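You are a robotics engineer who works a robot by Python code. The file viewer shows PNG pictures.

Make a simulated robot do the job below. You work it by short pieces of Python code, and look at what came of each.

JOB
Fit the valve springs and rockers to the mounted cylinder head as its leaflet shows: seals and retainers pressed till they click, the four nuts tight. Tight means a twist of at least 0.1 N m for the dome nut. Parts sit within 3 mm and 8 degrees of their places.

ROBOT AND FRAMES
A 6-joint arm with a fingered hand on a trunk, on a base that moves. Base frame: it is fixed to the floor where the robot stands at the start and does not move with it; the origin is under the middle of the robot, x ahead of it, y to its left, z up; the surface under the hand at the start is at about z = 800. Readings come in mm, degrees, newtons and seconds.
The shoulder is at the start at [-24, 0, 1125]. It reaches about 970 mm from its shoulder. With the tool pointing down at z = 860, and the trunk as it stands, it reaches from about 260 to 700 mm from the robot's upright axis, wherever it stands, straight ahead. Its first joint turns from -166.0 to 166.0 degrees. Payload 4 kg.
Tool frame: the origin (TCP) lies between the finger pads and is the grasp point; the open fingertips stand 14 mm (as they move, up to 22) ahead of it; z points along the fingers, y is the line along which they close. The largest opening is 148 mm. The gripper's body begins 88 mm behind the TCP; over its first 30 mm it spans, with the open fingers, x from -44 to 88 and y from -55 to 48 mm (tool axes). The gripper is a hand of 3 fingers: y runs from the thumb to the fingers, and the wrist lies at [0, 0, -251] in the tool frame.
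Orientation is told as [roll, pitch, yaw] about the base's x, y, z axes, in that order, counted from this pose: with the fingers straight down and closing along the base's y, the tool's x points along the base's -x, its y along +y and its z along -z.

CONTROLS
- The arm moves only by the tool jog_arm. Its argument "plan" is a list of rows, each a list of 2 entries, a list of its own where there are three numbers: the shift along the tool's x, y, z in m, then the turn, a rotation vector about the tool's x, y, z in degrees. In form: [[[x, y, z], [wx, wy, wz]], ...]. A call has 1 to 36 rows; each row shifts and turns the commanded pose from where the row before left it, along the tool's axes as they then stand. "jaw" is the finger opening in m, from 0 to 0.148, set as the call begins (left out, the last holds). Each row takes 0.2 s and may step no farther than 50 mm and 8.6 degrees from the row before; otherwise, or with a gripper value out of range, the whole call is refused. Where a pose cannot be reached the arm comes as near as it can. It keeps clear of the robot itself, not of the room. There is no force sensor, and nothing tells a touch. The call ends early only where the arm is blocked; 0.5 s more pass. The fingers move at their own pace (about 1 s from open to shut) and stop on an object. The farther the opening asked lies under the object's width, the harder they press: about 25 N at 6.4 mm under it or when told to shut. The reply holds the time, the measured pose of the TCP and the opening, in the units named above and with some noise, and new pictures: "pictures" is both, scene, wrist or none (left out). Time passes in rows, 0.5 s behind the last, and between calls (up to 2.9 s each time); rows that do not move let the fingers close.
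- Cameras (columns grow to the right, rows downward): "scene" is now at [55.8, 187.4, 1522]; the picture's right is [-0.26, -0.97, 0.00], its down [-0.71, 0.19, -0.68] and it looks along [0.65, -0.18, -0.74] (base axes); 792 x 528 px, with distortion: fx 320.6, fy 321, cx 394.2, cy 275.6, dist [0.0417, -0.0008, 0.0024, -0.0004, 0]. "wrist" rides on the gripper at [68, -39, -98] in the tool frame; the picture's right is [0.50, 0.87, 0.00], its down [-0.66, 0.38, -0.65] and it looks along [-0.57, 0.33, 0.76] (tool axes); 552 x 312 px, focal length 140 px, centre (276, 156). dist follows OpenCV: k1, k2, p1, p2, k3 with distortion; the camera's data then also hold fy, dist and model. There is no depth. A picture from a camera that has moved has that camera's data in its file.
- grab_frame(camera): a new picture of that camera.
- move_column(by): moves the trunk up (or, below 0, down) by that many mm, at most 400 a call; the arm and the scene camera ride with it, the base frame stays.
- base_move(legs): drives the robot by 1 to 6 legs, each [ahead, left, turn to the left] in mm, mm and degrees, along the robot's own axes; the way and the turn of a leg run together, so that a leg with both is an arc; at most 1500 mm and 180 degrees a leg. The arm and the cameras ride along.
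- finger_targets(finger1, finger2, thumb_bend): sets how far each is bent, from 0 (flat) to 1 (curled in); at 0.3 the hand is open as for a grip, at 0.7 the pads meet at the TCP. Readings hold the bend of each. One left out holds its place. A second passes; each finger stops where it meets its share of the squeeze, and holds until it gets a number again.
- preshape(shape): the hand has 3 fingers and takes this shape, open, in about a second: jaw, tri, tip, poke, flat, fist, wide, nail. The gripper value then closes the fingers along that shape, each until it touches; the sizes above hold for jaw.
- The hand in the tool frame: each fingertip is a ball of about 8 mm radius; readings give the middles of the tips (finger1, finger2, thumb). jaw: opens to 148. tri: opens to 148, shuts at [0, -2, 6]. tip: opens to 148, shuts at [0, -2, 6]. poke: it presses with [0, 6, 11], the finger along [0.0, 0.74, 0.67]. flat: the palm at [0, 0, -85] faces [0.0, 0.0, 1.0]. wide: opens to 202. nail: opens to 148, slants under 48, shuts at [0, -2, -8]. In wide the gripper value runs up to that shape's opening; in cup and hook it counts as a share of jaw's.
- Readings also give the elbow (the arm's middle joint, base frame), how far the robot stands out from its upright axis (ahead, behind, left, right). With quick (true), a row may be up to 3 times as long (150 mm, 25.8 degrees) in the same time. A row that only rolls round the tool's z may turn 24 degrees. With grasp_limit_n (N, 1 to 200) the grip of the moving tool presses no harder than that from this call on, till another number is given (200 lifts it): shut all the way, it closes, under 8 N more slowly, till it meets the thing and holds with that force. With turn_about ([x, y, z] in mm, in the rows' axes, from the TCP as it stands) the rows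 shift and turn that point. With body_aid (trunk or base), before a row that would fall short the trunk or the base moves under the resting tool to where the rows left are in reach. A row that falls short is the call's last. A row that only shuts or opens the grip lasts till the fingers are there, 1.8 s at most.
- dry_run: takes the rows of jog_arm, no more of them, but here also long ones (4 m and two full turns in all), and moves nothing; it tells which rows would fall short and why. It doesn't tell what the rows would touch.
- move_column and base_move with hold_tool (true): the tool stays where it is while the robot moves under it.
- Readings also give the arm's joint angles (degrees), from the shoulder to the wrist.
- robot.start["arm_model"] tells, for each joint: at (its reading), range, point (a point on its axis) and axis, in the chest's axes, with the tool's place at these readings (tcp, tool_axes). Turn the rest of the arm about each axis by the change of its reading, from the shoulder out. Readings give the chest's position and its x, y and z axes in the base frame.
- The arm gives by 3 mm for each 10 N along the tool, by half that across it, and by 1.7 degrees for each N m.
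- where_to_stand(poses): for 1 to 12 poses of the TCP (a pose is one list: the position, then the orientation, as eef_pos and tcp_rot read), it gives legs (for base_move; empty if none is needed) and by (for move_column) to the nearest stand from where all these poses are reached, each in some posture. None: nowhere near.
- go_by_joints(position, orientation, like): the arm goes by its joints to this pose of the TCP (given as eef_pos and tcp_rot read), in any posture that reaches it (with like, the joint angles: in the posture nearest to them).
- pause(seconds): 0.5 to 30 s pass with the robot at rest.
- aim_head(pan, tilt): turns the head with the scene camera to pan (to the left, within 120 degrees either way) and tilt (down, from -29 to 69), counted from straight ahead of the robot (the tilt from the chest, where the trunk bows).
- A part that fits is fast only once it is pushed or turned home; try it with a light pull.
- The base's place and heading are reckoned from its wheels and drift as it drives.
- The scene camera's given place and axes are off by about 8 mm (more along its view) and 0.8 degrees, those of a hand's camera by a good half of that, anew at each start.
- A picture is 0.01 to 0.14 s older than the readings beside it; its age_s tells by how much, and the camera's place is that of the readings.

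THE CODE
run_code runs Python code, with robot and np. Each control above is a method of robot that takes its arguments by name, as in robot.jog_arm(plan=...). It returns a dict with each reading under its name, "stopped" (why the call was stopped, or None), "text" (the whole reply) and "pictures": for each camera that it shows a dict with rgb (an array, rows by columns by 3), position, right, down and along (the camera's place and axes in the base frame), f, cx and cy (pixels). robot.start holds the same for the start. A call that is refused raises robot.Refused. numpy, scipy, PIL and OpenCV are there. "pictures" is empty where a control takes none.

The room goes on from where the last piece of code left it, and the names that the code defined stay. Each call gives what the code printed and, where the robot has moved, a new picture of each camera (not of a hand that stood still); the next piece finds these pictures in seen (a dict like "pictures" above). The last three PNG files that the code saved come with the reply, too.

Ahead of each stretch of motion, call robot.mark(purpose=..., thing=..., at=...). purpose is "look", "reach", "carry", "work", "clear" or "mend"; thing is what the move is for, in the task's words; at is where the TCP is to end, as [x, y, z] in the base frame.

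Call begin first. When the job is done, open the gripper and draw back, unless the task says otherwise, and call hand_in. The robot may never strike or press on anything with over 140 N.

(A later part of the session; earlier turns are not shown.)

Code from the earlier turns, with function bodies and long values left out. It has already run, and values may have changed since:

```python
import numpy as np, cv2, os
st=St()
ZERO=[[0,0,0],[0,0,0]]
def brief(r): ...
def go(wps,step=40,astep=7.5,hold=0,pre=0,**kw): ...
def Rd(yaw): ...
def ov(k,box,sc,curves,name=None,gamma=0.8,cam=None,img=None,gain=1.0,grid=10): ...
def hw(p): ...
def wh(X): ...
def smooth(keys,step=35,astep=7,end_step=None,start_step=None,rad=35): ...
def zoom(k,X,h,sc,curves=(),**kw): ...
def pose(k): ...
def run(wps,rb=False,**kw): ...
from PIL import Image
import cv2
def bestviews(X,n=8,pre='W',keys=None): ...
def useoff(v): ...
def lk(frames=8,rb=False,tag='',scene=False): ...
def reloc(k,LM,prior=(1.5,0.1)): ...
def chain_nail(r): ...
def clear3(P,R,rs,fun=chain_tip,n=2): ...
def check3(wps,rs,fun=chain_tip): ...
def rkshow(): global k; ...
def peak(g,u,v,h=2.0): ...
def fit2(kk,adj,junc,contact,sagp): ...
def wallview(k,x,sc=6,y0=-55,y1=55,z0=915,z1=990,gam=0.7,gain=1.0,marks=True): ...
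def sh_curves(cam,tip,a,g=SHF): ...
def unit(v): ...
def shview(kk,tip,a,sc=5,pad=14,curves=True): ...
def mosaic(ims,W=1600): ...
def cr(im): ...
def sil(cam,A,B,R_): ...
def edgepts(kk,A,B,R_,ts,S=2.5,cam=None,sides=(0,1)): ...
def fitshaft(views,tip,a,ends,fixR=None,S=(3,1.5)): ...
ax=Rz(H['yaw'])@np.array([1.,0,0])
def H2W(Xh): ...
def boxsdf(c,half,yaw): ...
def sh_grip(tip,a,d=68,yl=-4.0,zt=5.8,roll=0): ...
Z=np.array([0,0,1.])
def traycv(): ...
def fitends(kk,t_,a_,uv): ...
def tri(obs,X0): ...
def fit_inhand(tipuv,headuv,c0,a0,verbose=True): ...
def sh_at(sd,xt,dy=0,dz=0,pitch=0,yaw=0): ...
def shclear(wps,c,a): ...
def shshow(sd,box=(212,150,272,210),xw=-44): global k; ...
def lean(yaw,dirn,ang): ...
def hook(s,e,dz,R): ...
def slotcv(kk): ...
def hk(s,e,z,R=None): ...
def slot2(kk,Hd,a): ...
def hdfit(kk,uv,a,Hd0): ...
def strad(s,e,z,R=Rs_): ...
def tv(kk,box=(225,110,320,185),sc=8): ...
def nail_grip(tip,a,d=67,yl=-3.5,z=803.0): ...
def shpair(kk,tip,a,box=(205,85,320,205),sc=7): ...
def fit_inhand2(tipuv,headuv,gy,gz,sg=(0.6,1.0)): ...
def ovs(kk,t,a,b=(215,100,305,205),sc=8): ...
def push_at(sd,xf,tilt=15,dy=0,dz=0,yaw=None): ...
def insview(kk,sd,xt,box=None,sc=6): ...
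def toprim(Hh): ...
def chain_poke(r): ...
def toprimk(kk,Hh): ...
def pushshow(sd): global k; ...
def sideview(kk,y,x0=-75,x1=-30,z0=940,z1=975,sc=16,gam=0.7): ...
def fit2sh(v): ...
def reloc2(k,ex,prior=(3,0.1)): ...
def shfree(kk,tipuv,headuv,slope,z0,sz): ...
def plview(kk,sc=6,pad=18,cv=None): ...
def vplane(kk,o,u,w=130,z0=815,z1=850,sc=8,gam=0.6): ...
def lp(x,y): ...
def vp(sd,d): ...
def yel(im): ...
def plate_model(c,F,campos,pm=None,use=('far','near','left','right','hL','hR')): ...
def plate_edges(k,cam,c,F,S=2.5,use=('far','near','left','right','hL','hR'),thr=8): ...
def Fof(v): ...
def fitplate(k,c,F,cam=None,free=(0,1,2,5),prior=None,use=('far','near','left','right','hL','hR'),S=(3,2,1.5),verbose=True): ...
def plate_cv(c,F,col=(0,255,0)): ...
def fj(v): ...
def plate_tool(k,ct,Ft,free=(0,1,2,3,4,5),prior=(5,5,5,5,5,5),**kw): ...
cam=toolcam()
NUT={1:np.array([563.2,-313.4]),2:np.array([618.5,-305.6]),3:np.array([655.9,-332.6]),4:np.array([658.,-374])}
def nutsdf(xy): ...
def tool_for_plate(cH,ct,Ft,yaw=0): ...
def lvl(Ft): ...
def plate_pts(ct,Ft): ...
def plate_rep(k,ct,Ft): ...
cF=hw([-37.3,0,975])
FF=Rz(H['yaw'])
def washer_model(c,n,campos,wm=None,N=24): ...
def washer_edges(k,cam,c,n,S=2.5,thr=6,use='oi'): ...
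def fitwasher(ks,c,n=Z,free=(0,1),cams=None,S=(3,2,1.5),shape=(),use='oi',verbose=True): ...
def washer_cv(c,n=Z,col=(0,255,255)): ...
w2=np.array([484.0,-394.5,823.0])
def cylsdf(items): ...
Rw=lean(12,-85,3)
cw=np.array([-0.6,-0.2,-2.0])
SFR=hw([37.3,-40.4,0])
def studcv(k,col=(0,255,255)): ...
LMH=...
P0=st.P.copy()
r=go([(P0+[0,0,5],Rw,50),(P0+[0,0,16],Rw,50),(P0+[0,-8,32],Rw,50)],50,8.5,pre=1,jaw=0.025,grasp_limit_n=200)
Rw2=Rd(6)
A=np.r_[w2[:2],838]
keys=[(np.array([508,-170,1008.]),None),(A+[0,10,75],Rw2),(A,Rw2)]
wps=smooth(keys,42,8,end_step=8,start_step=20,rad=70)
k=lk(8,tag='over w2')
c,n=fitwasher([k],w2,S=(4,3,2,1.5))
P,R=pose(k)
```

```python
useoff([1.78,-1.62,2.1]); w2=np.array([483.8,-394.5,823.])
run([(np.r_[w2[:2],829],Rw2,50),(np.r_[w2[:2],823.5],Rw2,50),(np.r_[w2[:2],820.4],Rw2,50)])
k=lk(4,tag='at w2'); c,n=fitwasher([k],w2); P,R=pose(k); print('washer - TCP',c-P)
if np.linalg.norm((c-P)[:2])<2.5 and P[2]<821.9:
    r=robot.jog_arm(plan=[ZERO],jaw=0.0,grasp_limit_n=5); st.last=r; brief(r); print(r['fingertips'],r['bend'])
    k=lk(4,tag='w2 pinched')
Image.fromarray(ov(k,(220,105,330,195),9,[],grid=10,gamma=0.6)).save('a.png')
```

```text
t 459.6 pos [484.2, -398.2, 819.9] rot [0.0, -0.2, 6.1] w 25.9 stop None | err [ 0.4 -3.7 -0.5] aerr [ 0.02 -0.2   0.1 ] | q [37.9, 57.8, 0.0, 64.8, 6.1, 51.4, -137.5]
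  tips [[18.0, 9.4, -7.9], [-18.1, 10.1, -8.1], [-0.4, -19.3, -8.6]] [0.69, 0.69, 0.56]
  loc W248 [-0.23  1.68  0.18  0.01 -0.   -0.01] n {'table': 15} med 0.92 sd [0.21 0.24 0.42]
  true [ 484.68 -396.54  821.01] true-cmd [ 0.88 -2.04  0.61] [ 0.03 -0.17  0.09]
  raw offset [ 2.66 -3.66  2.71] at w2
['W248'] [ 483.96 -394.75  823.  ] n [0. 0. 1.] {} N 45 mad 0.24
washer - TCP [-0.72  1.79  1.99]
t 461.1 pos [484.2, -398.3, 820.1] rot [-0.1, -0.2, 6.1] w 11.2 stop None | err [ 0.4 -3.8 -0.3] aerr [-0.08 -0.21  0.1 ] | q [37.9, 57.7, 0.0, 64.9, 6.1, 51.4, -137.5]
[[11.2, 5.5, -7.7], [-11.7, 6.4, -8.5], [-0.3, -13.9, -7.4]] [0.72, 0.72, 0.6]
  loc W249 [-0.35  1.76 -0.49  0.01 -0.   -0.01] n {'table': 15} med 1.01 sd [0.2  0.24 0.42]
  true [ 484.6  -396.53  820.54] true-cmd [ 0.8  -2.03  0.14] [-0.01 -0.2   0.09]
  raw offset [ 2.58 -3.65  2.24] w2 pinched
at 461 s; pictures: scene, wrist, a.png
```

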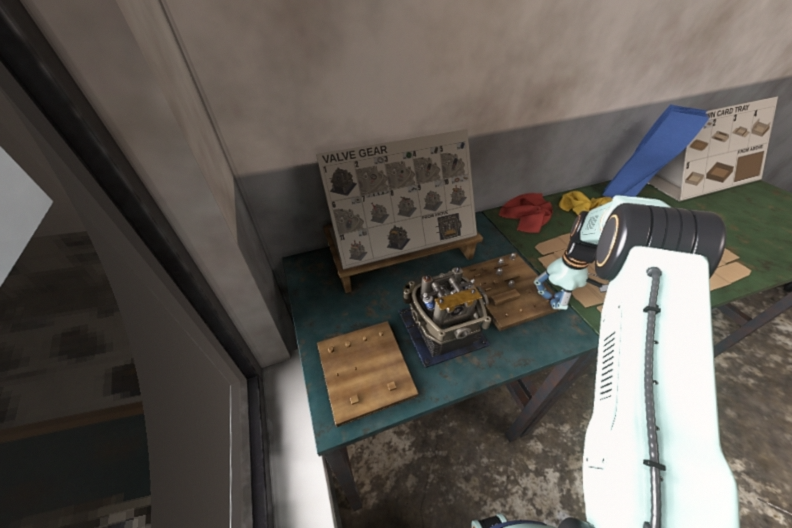

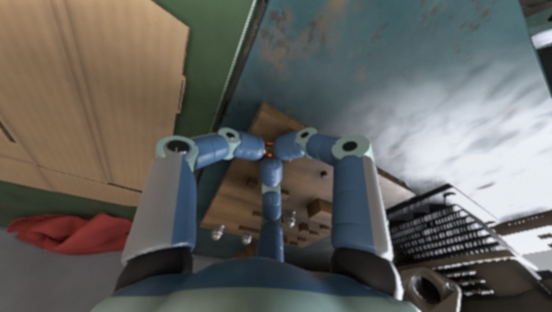

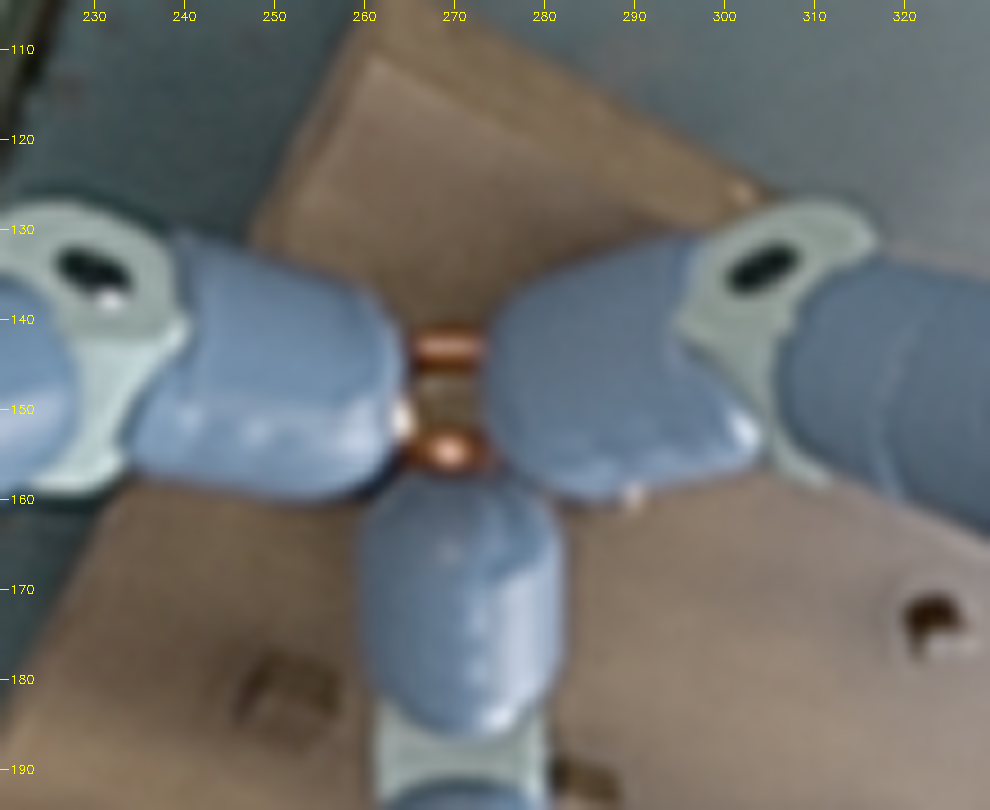

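```python
robot.mark(purpose='carry',thing='copper washer 2',at=list(hw([37.3,-40.4,975])))
P0=st.P.copy()
r=run([(P0+[0,0,5],Rw2,50),(P0+[0,0,13],Rw2,50),(P0+[0,1,21],Rw2,50)])
k=lk(6,tag='w2 lifted')
Image.fromarray(mosaic([ov(k,(250,130,290,170),16,washer_cv(cw,[0,0,-1]),grid=5,gamma=0.6,cam=cam),ov('W242',(250,130,290,170),16,washer_cv(cw,[0,0,-1]),grid=5,gamma=0.6,cam=cam)])).save('a.png')
```

```text
t 462.1 pos [483.7, -398.4, 842.4] rot [-0.1, -0.2, 6.1] w 11.7 stop None | err [-0.1 -4.9  1. ] aerr [-0.08 -0.21  0.1 ] | q [38.1, 55.4, 0.0, 66.0, 6.0, 52.6, -137.6]
  tips [[11.2, 5.5, -7.7], [-11.7, 6.4, -8.5], [-0.3, -13.9, -7.4]] [0.72, 0.72, 0.6]
  loc W250 [-0.14  2.34 -1.56  0.01 -0.01 -0.04] n {'table': 26} med 0.63 sd [0.22 0.24 0.4 ]
  true [ 482.61 -396.27  841.24] true-cmd [-1.19 -2.77 -0.16] [ 0.06 -0.3   0.05]
  raw offset [ 0.59 -4.39  1.94] w2 lifted
at 462 s; pictures: scene, wrist, a.png
```

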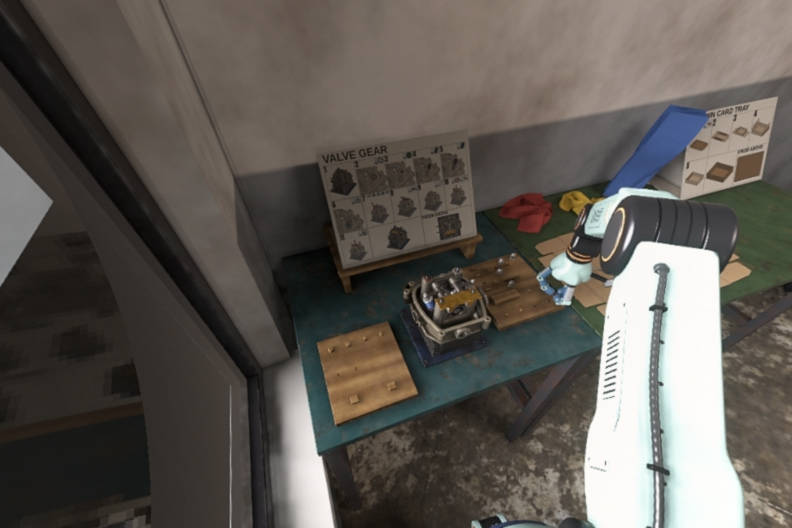

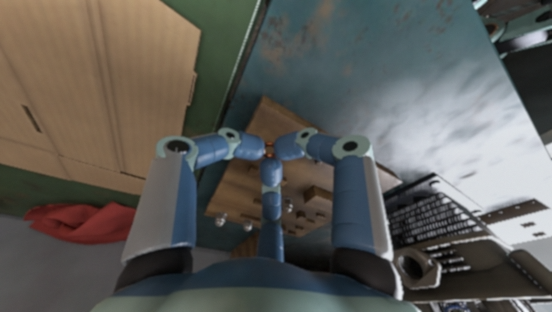

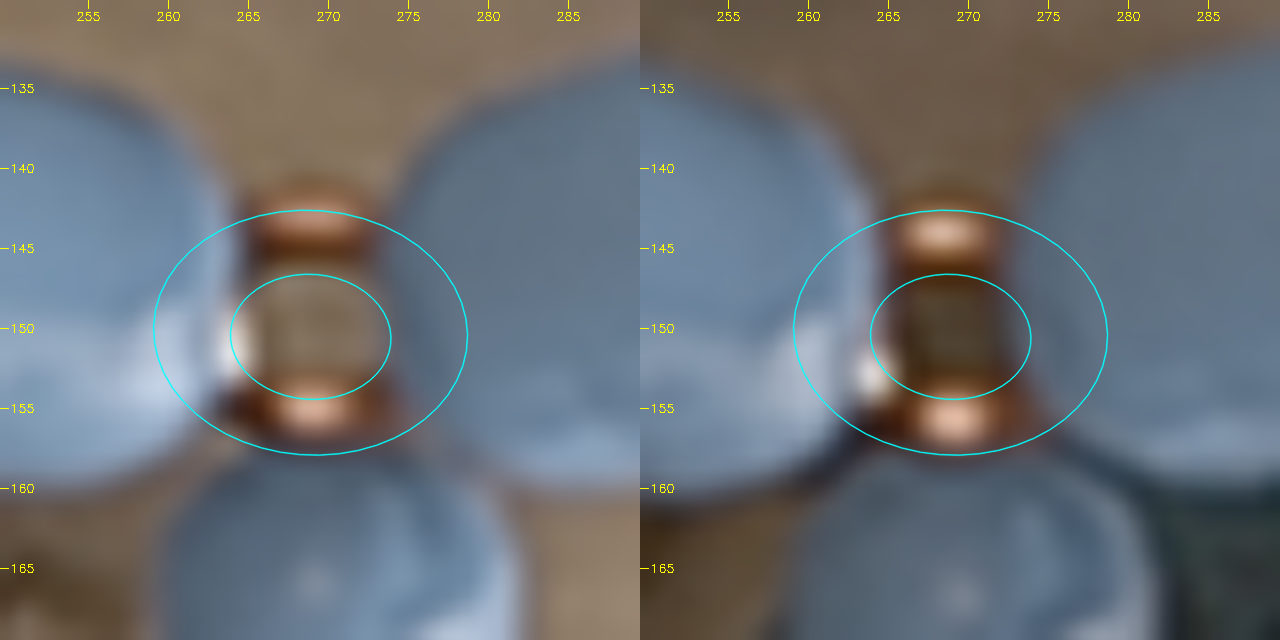

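```python
cw2=np.array([-0.1,-0.3,-1.6])
useoff([2.2,-4.6,2.4])
T=SFR+[0,0,987.5]-Rw2@cw2; print(T)
keys=[(np.array([492,-375,900.]),Rw2),(np.array([520,-220,1005.]),Rw2),(T+[-2,-22,18],Rw2),(T,Rw2)]
wps=smooth(keys,34,7,end_step=5,start_step=12,rad=60)
check3(wps[1:-2],(13.5,)*3,chain_nail)
r=run(wps)
k=lk(8,tag='w2 over stud',scene=True); P,R=pose(k); print('washer H',wh((P+R@cw2)[None]))
Image.fromarray(mosaic([ov(k,(250,130,290,170),18,washer_cv(P+R@cw2,Z,(0,255,0))+studcv(k),grid=5,gamma=0.7),ov(k,(250,130,290,170),18,[],grid=5,gamma=0.7)])).save('a.png')
Image.fromarray(ov(k,(200,0,460,190),6,plate_cv(cF+0.3*ax,FF)+studcv(k),grid=10,gamma=0.7)).save('b.png')
```

```text
[ 532.21 -105.51  985.9 ]
rows 11 min clear (14.7, 'stud', 'f1l2') at row 10
t 465.4 pos [535.7, -105.6, 985.3] rot [-0.1, -0.2, 6.1] w 11.4 stop None | err [ 3.49 -0.09 -0.6 ] aerr [-0.08 -0.21  0.1 ] | q [11.0, 30.5, 0.0, 85.8, 1.7, 56.1, -107.9]
  tips [[12.5, 6.5, -9.4], [-11.7, 6.4, -8.5], [-0.3, -13.9, -7.4]] [0.72, 0.73, 0.6]
  loc W251 [ 0.39  0.48  0.33 -0.01 -0.03  0.09] n {'rim': 1, 'table': 8, 'leaf': 5} med 0.18 sd [0.35 0.37 0.3 ]
  true [ 534.86 -104.85  986.9 ] true-cmd [2.65 0.66 1.  ] [-0.09 -0.2   0.09]
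  raw offset [ 4.85 -3.94  3.4 ] w2 over stud
washer H [[ 39.99 -39.96 988.5 ]]
at 465 s; pictures: scene, wrist, a.png, b.png
```

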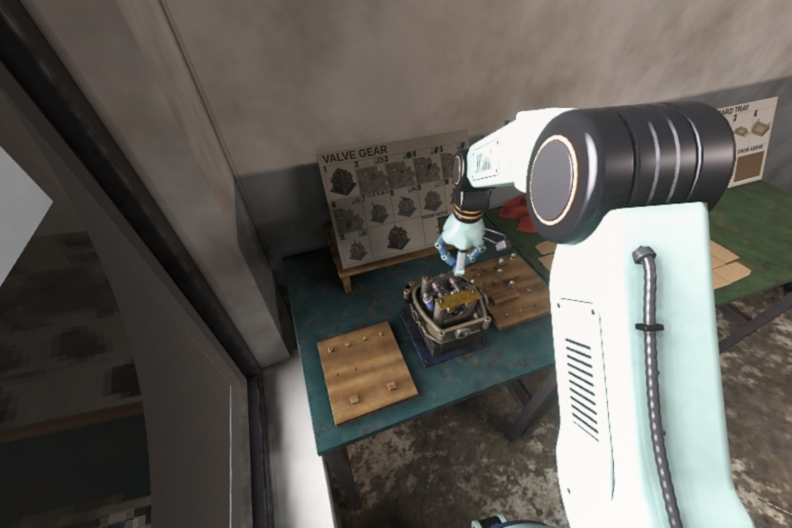

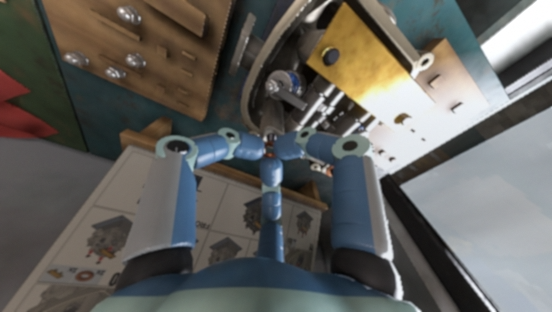

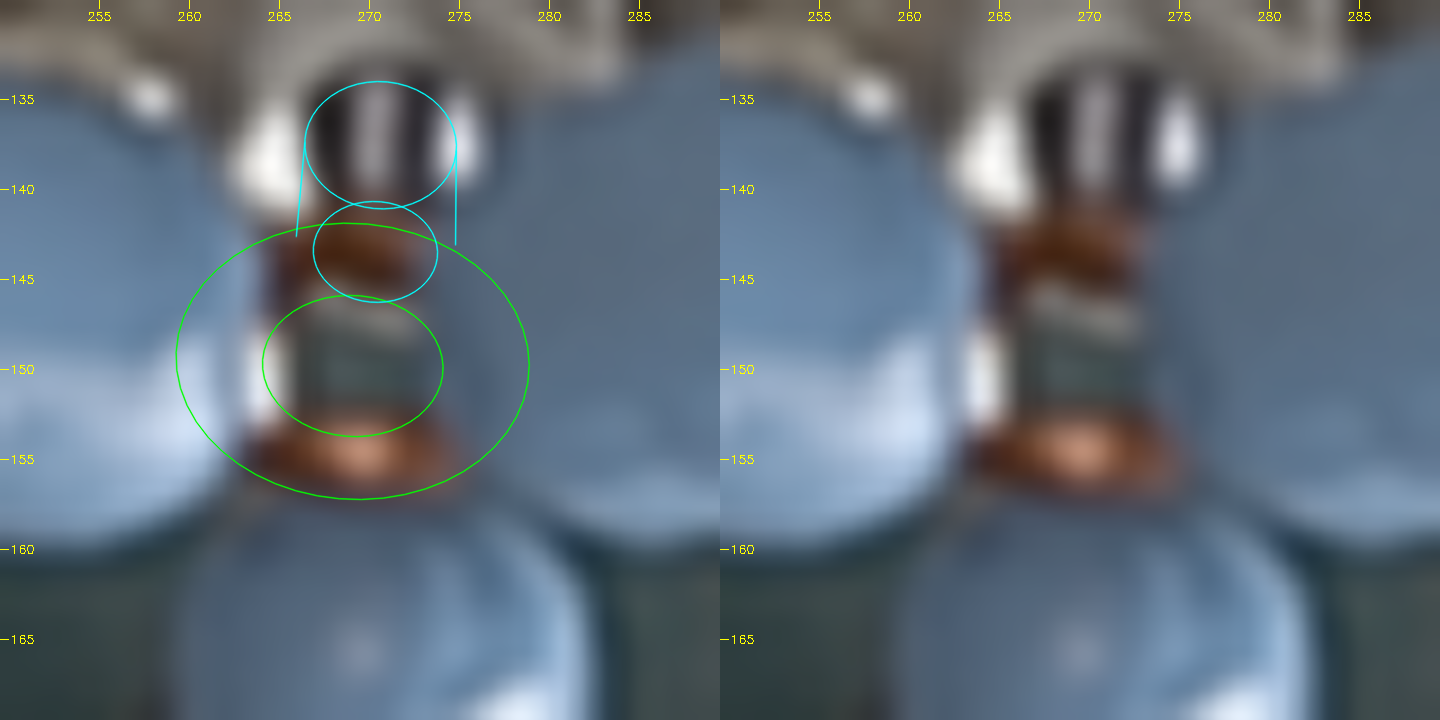

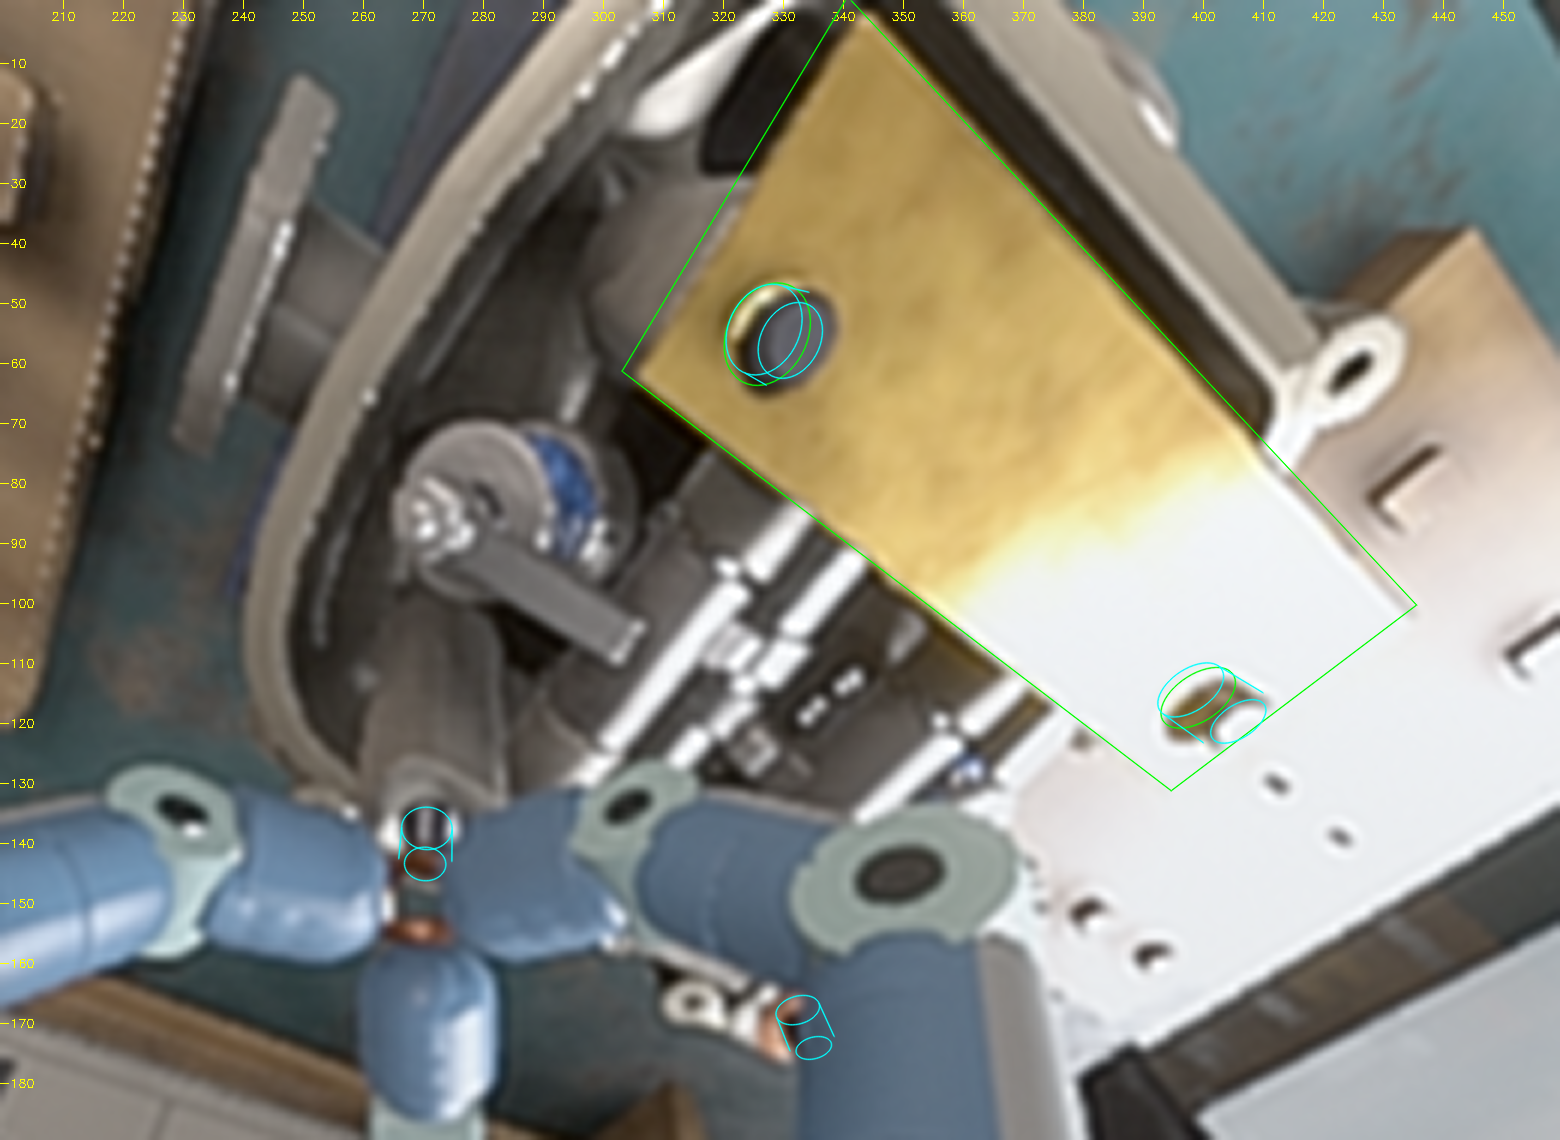

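```python
P0=st.P.copy()
r=run([(P0+[-1.6,-0.1,-1.2],Rw2,50),(P0+[-2.3,-0.1,-2.8],Rw2,50)])
P,R=reloc2('W251',[(hw([-37.3,-40.4,982.5]),(332.0,56.3)),(hw([37.3,-40.4,977]),(271.2,139.9))],prior=(1.2,0.1))
LMR_=[('W251',hw([-37.3,-40.4,980]),8),('W251',hw([0,-58,965]),10),('W251',hw([-27,-51,975]),6),('W251',hw([0,-28,966]),8),('W251',hw([-75,72,927]),10)]
k=lk(8,tag='w2 near stud'); P,R=reloc(k,LMR_); print('washer H',wh((P+R@cw2)[None]))
Image.fromarray(mosaic([ov(k,(250,130,290,170),18,washer_cv(P+R@cw2,Z,(0,255,0))+studcv(k),grid=5,gamma=0.7),ov(k,(250,130,290,170),18,[],grid=5,gamma=0.7),zoom(k,hw([-37.3,-40.4,979]),14,18,studcv(k),grid=5)])).save('a.png')
```

```text
t 466.2 pos [531.6, -104.6, 983.0] rot [-0.1, -0.2, 6.1] w 11.4 stop None | err [ 1.69  1.01 -0.1 ] aerr [-0.08 -0.21  0.1 ] | q [11.1, 30.2, 0.0, 86.8, 1.8, 55.3, -108.1]
  tips [[12.5, 6.5, -9.4], [-11.7, 6.4, -8.5], [-0.3, -13.9, -7.4]] [0.72, 0.73, 0.6]
  loc W251 [0.81 0.02 0.52 0.02 0.03 0.12] n {'rim': 1, 'table': 8, 'x': 2, 'leaf': 5} med 0.18 sd [0.19 0.21 0.26]
  true [ 535.17 -105.22  987.06] raw [ 7.46 -4.21  6.36] res [[-0.1, 0.0], [-0.2, 0.0]]
  loc W252 [-0.55  0.68  0.5   0.03  0.02  0.07] n {'rim': 1, 'table': 8, 'leaf': 6} med 0.25 sd [0.34 0.37 0.31]
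  true [ 531.55 -105.22  984.25] true-cmd [1.64 0.39 1.15] [-0.06 -0.25  0.16]
  raw offset [ 3.84 -4.21  3.55] w2 near stud
  loc W252 [-0.22  0.48  0.74  0.05  0.07  0.09] n {'rim': 1, 'table': 8, 'x': 4, 'leaf': 6} med 0.22 sd [0.17 0.19 0.27]
  true [ 531.79 -105.38  984.45] true-cmd [1.88 0.23 1.35] raw [ 4.08 -4.37  3.75]
washer H [[ 36.89 -40.23 986.05]]
at 466 s; pictures: scene, wrist, a.png
```

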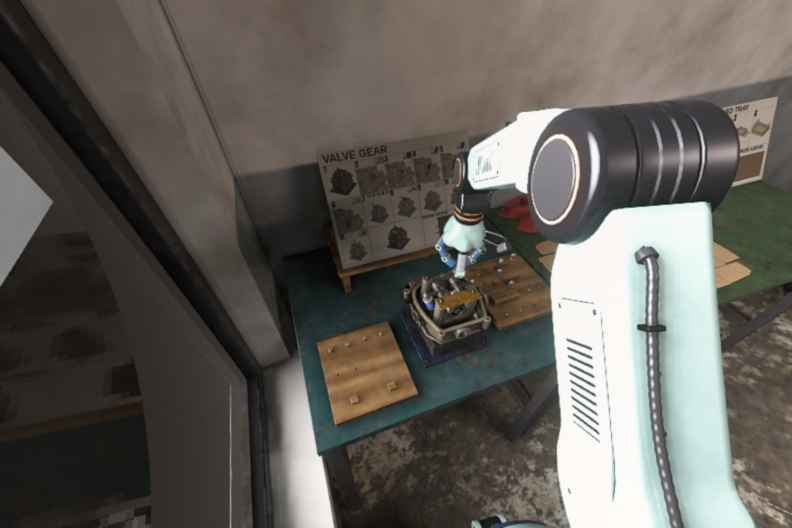

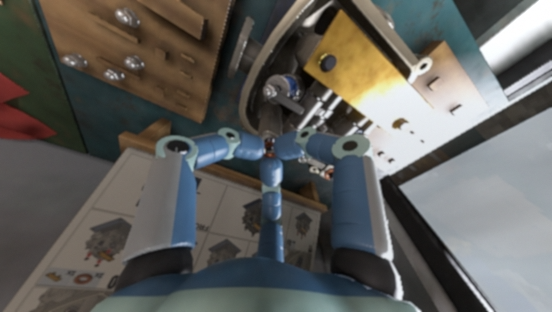

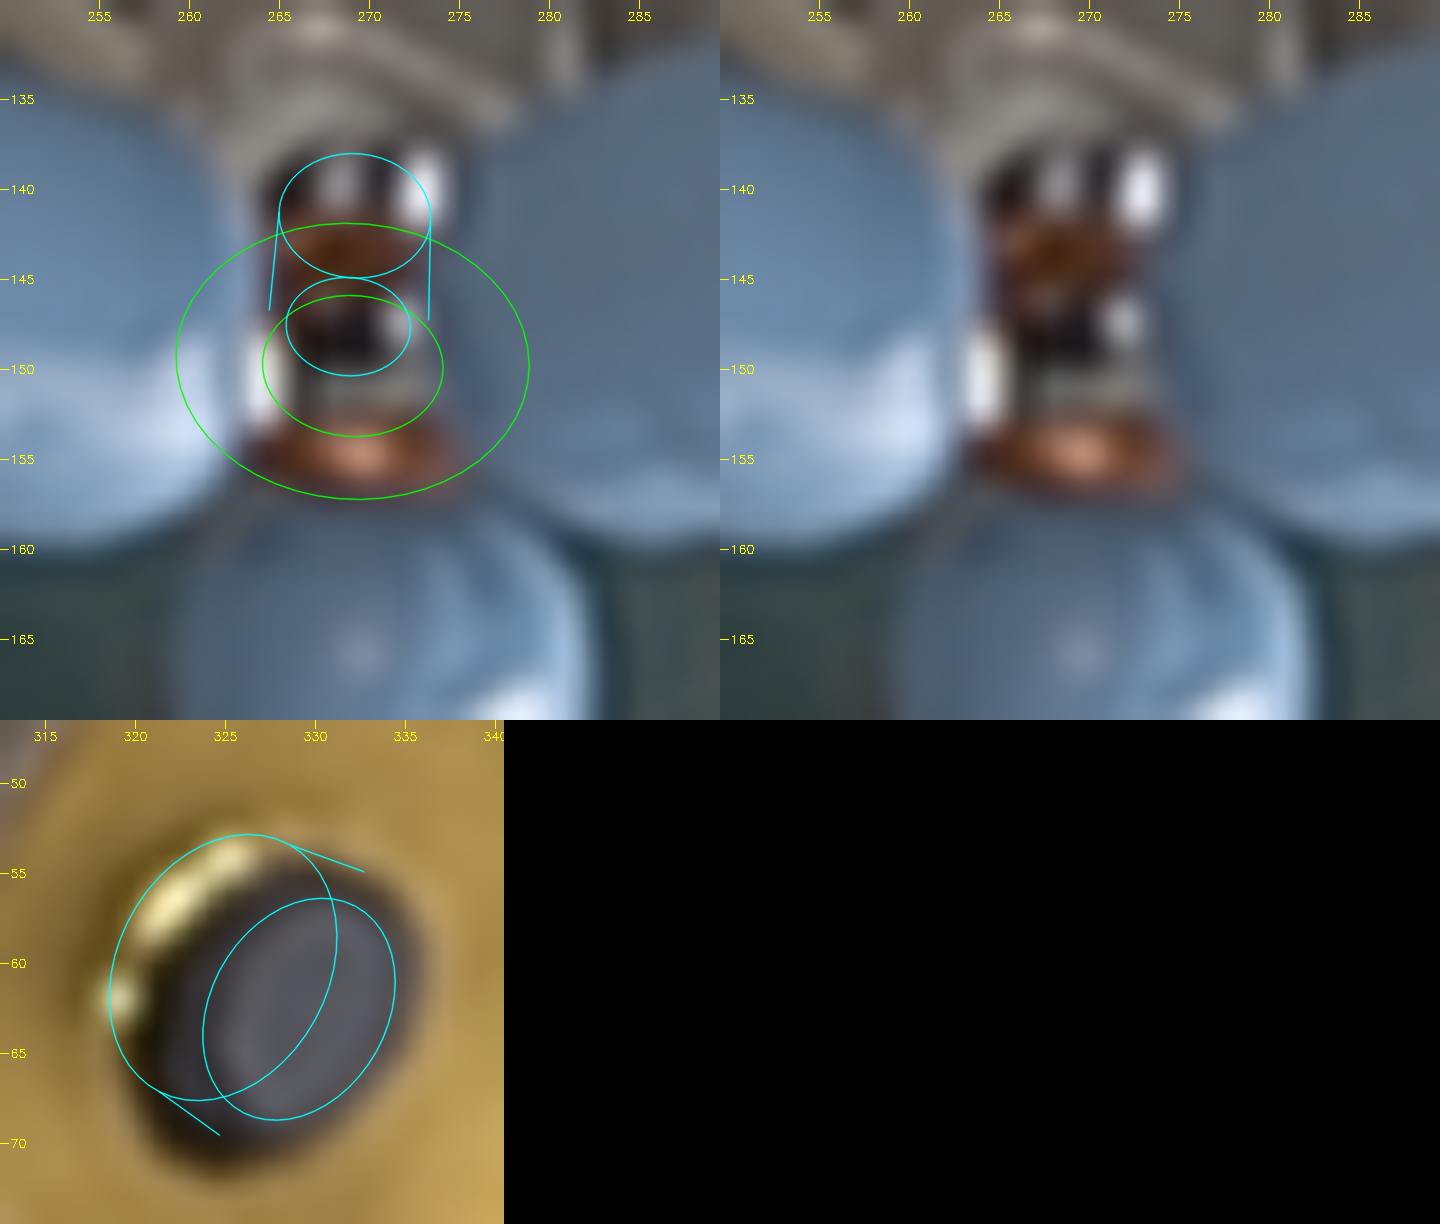

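```python
P0=st.P.copy()
r=run([(P0+[0.4,0,-2],Rw2,50),(P0+[0.5,0,-4],Rw2,50),(P0+[0.5,0,-6.5],Rw2,50)])
k=lk(6,tag='w2 on stud'); P,R=reloc(k,LMR_); print('washer H',wh((P+R@cw2)[None]))
Image.fromarray(mosaic([ov(k,(250,130,290,170),16,washer_cv(P+R@cw2,Z,(0,255,0))+studcv(k),grid=5,gamma=0.7),ov(k,(250,130,290,170),16,[],grid=5,gamma=0.7)])).save('a.png')
```

```text
t 467.2 pos [532.3, -106.0, 976.6] rot [0.0, -0.2, 6.1] w 11.7 stop None | err [ 1.89 -0.39 -0.  ] aerr [ 0.02 -0.2   0.1 ] | q [11.1, 30.8, 0.0, 87.1, 1.8, 54.5, -108.1]
  tips [[12.5, 6.5, -9.4], [-11.7, 4.2, -8.1], [-0.6, -14.1, -9.2]] [0.72, 0.72, 0.6]
  loc W253 [-0.14 -0.45  0.06 -0.01 -0.02  0.06] n {'rim': 1, 'table': 7, 'leaf': 5} med 0.16 sd [0.36 0.38 0.3 ]
  true [ 531.4  -105.72  976.98] true-cmd [ 1.   -0.11  0.38] [-0.06 -0.13  0.09]
  raw offset [ 3.2  -4.71  2.78] w2 on stud
  loc W253 [ 0.36 -0.59  0.29 -0.01  0.04  0.07] n {'rim': 1, 'table': 7, 'x': 3, 'leaf': 5} med 0.17 sd [0.17 0.19 0.31]
  true [ 531.78 -105.84  977.13] true-cmd [ 1.38 -0.23  0.53] raw [ 3.58 -4.83  2.93]
washer H [[ 36.85 -40.69 978.73]]
at 467 s; pictures: scene, wrist, a.png
```

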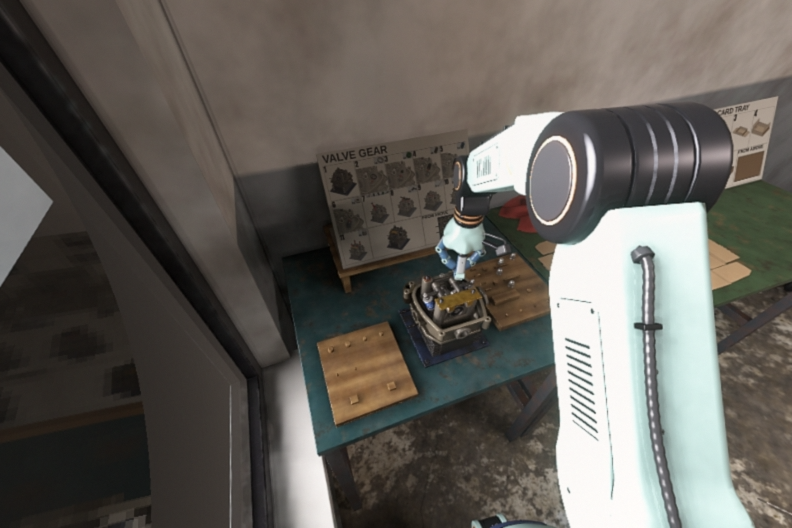

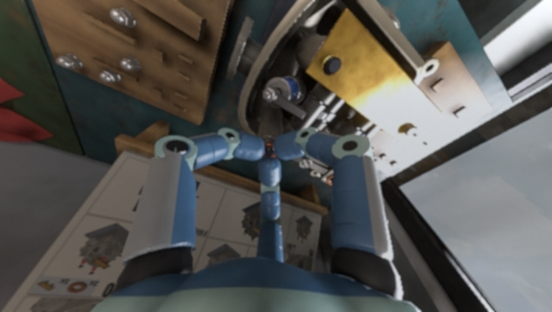

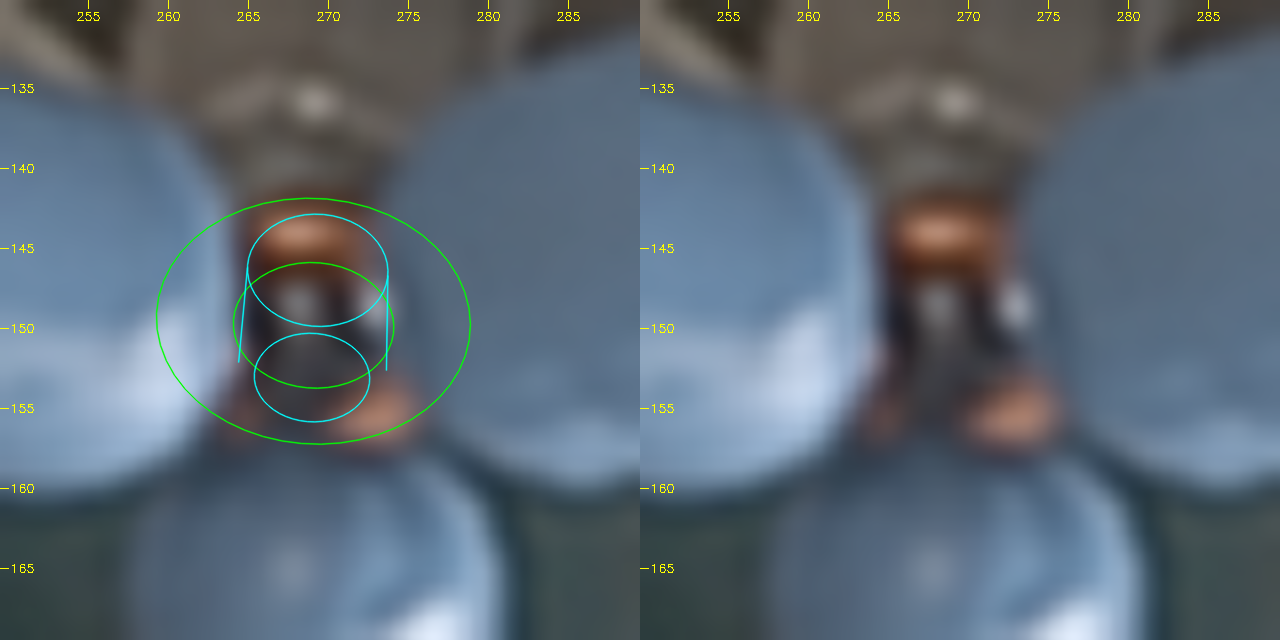

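```python
P0=st.P.copy()
r=run([(P0+[0.2,0,-2.5],Rw2,50)])
robot.mark(purpose='clear',thing='copper washer 2',at=list(st.P+[2,-10,32]))
P0=st.P.copy()
r=go([(P0+[0,0,5],Rw2,50),(P0+[0,0,16],Rw2,50),(P0+[2,-10,32],Rw2,50)],50,8.5,pre=1,jaw=0.026,grasp_limit_n=200); print(r['fingertips'])
k=lk(8,tag='w2 released',scene=True); P,R=reloc(k,LMR_)
Image.fromarray(mosaic([zoom(k,hw([37.3,sy*40.4,976]),22,16,cv,grid=5,gamma=0.7) for sy in(-1,1) for cv in (washer_cv(hw([37.3,sy*40.4,975]),Z,(0,255,0))+studcv(k),[])])).save('a.png')
for i in NUT: print(i,bestviews(np.r_[NUT[i],830],8))
```

```text
t 467.7 pos [531.8, -106.3, 974.4] rot [-0.1, -0.3, 6.1] w 11.8 stop None | err [ 1.19 -0.69  0.3 ] aerr [-0.07 -0.31  0.1 ] | q [11.0, 30.9, 0.0, 87.4, 1.8, 54.1, -108.1]
  tips [[11.6, 5.5, -7.9], [-11.7, 4.2, -8.1], [-0.5, -15.1, -9.1]] [0.72, 0.73, 0.6]
t 469.5 pos [531.7, -114.7, 1007.1] rot [0.0, -0.3, 6.1] w 26.1 stop None | err [-0.91  0.91  1.  ] aerr [ 0.03 -0.3   0.1 ] | q [12.1, 28.9, 0.0, 85.0, 1.9, 58.4, -109.1]
[[17.4, 9.6, -8.1], [-18.4, 9.7, -7.3], [-0.3, -21.3, -8.6]]
  loc W254 [-1.15 -0.07 -0.74  0.01  0.05  0.03] n {'rim': 1, 'table': 8, 'leaf': 11} med 0.19 sd [0.37 0.39 0.31]
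  true [ 531.49 -114.37 1006.25] true-cmd [-1.12  1.24  0.15] [ 0.01 -0.33  0.14]
  raw offset [ 1.08 -3.36  2.55] w2 released
  loc W254 [-0.79  0.06 -0.79 -0.01  0.08  0.02] n {'rim': 1, 'table': 8, 'x': 4, 'leaf': 10} med 0.22 sd [0.22 0.23 0.37]
  true [ 531.81 -114.29 1006.15] true-cmd [-0.8   1.32  0.05] raw [ 1.4  -3.28  2.45]
1 [(112, 'W188', 35, 159), (116, 'W240', 118, 163), (117, 'W241', 122, 163), (126, 'W167', 371, 146), (127, 'W168', 369, 147), (129, 'W166', 368, 148), (131, 'W239', 142, 149), (132, 'W242', 139, 150)]
2 [(118, 'W167', 318, 117), (119, 'W168', 317, 118), (120, 'W162', 313, 112), (121, 'W161', 312, 114), (121, 'W163', 315, 112), (121, 'W166', 317, 119), (126, 'W189', 12, 201), (126, 'W190', 13, 200)]
3 [(92, 'W162', 298, 50), (93, 'W161', 298, 53), (93, 'W163', 301, 51), (96, 'W167', 306, 53), (97, 'W168', 304, 56), (99, 'W166', 304, 58), (103, 'W164', 318, 77), (103, 'W165', 317, 78)]
4 [(83, 'W164', 376, 21), (83, 'W165', 375, 21), (134, 'W240', 26, 190), (135, 'W241', 31, 189), (149, 'W239', 56, 174), (150, 'W242', 54, 176), (166, 'W205', 189, 197), (167, 'W206', 192, 195)]
at 470 s; pictures: scene, wrist, a.png
```

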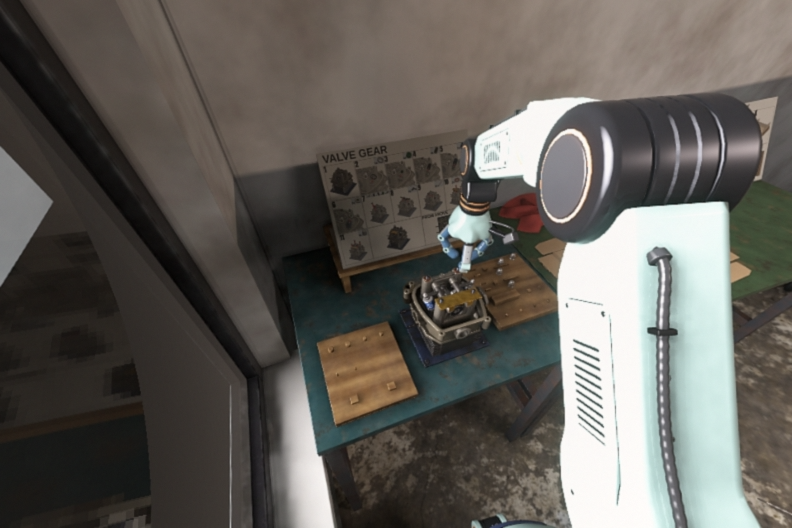

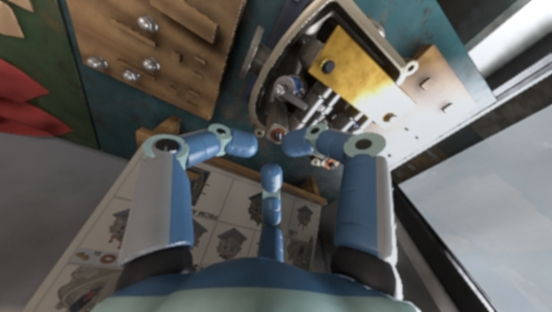

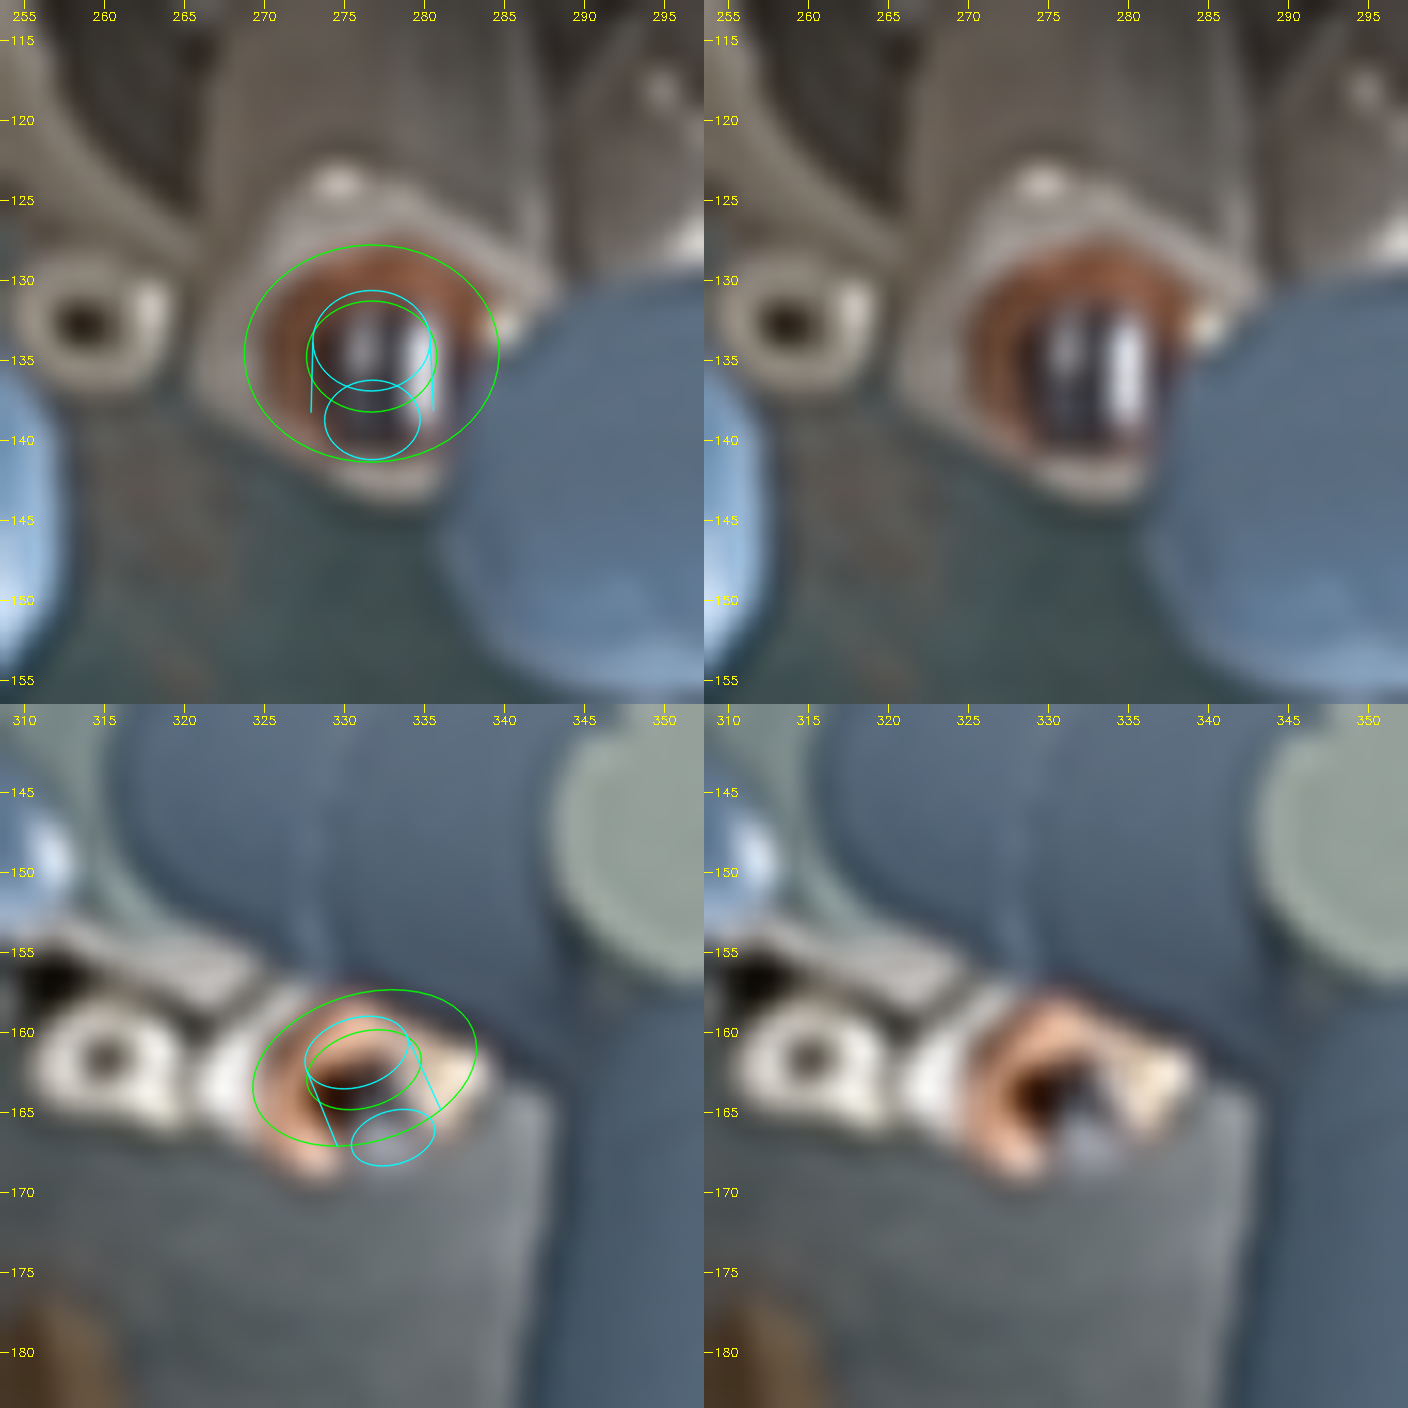

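```python
c,n=fitwasher(['W246','W254'],hw([37.3,40.4,975.5]),free=(0,1,2,3,4),S=(2.5,2,1.5),use='o'); print(wh(c[None]))
c,n=fitwasher(['W246','W254'],hw([37.3,40.4,975.5]),free=(0,1,2),S=(2.5,2,1.5),use='o'); print(wh(c[None]))
ims=[]
for i,ks in {1:['W188','W240','W167','W218'],2:['W167','W189','W219','W240'],3:['W162','W167','W164','W219'],4:['W164','W240','W205','W219']}.items():
    for kk in ks:
        a=zoom(kk,np.r_[NUT[i],830],24,8,[],gamma=0.7); cv2.putText(a,'%d %s'%(i,kk),(250,375),0,0.6,(0,255,0),2); ims.append(a)
Image.fromarray(mosaic(ims,1540)).save('a.png')
```

```text
['W246', 'W254'] [525.91 -25.49 977.99] n [-0.09  0.    1.  ] {} N 40 mad 0.17
[[ 37.64  40.16 977.99]]
['W246', 'W254'] [525.94 -25.56 978.15] n [0. 0. 1.] {} N 41 mad 0.17
[[ 37.67  40.09 978.15]]
at 470 s; pictures: a.png
```

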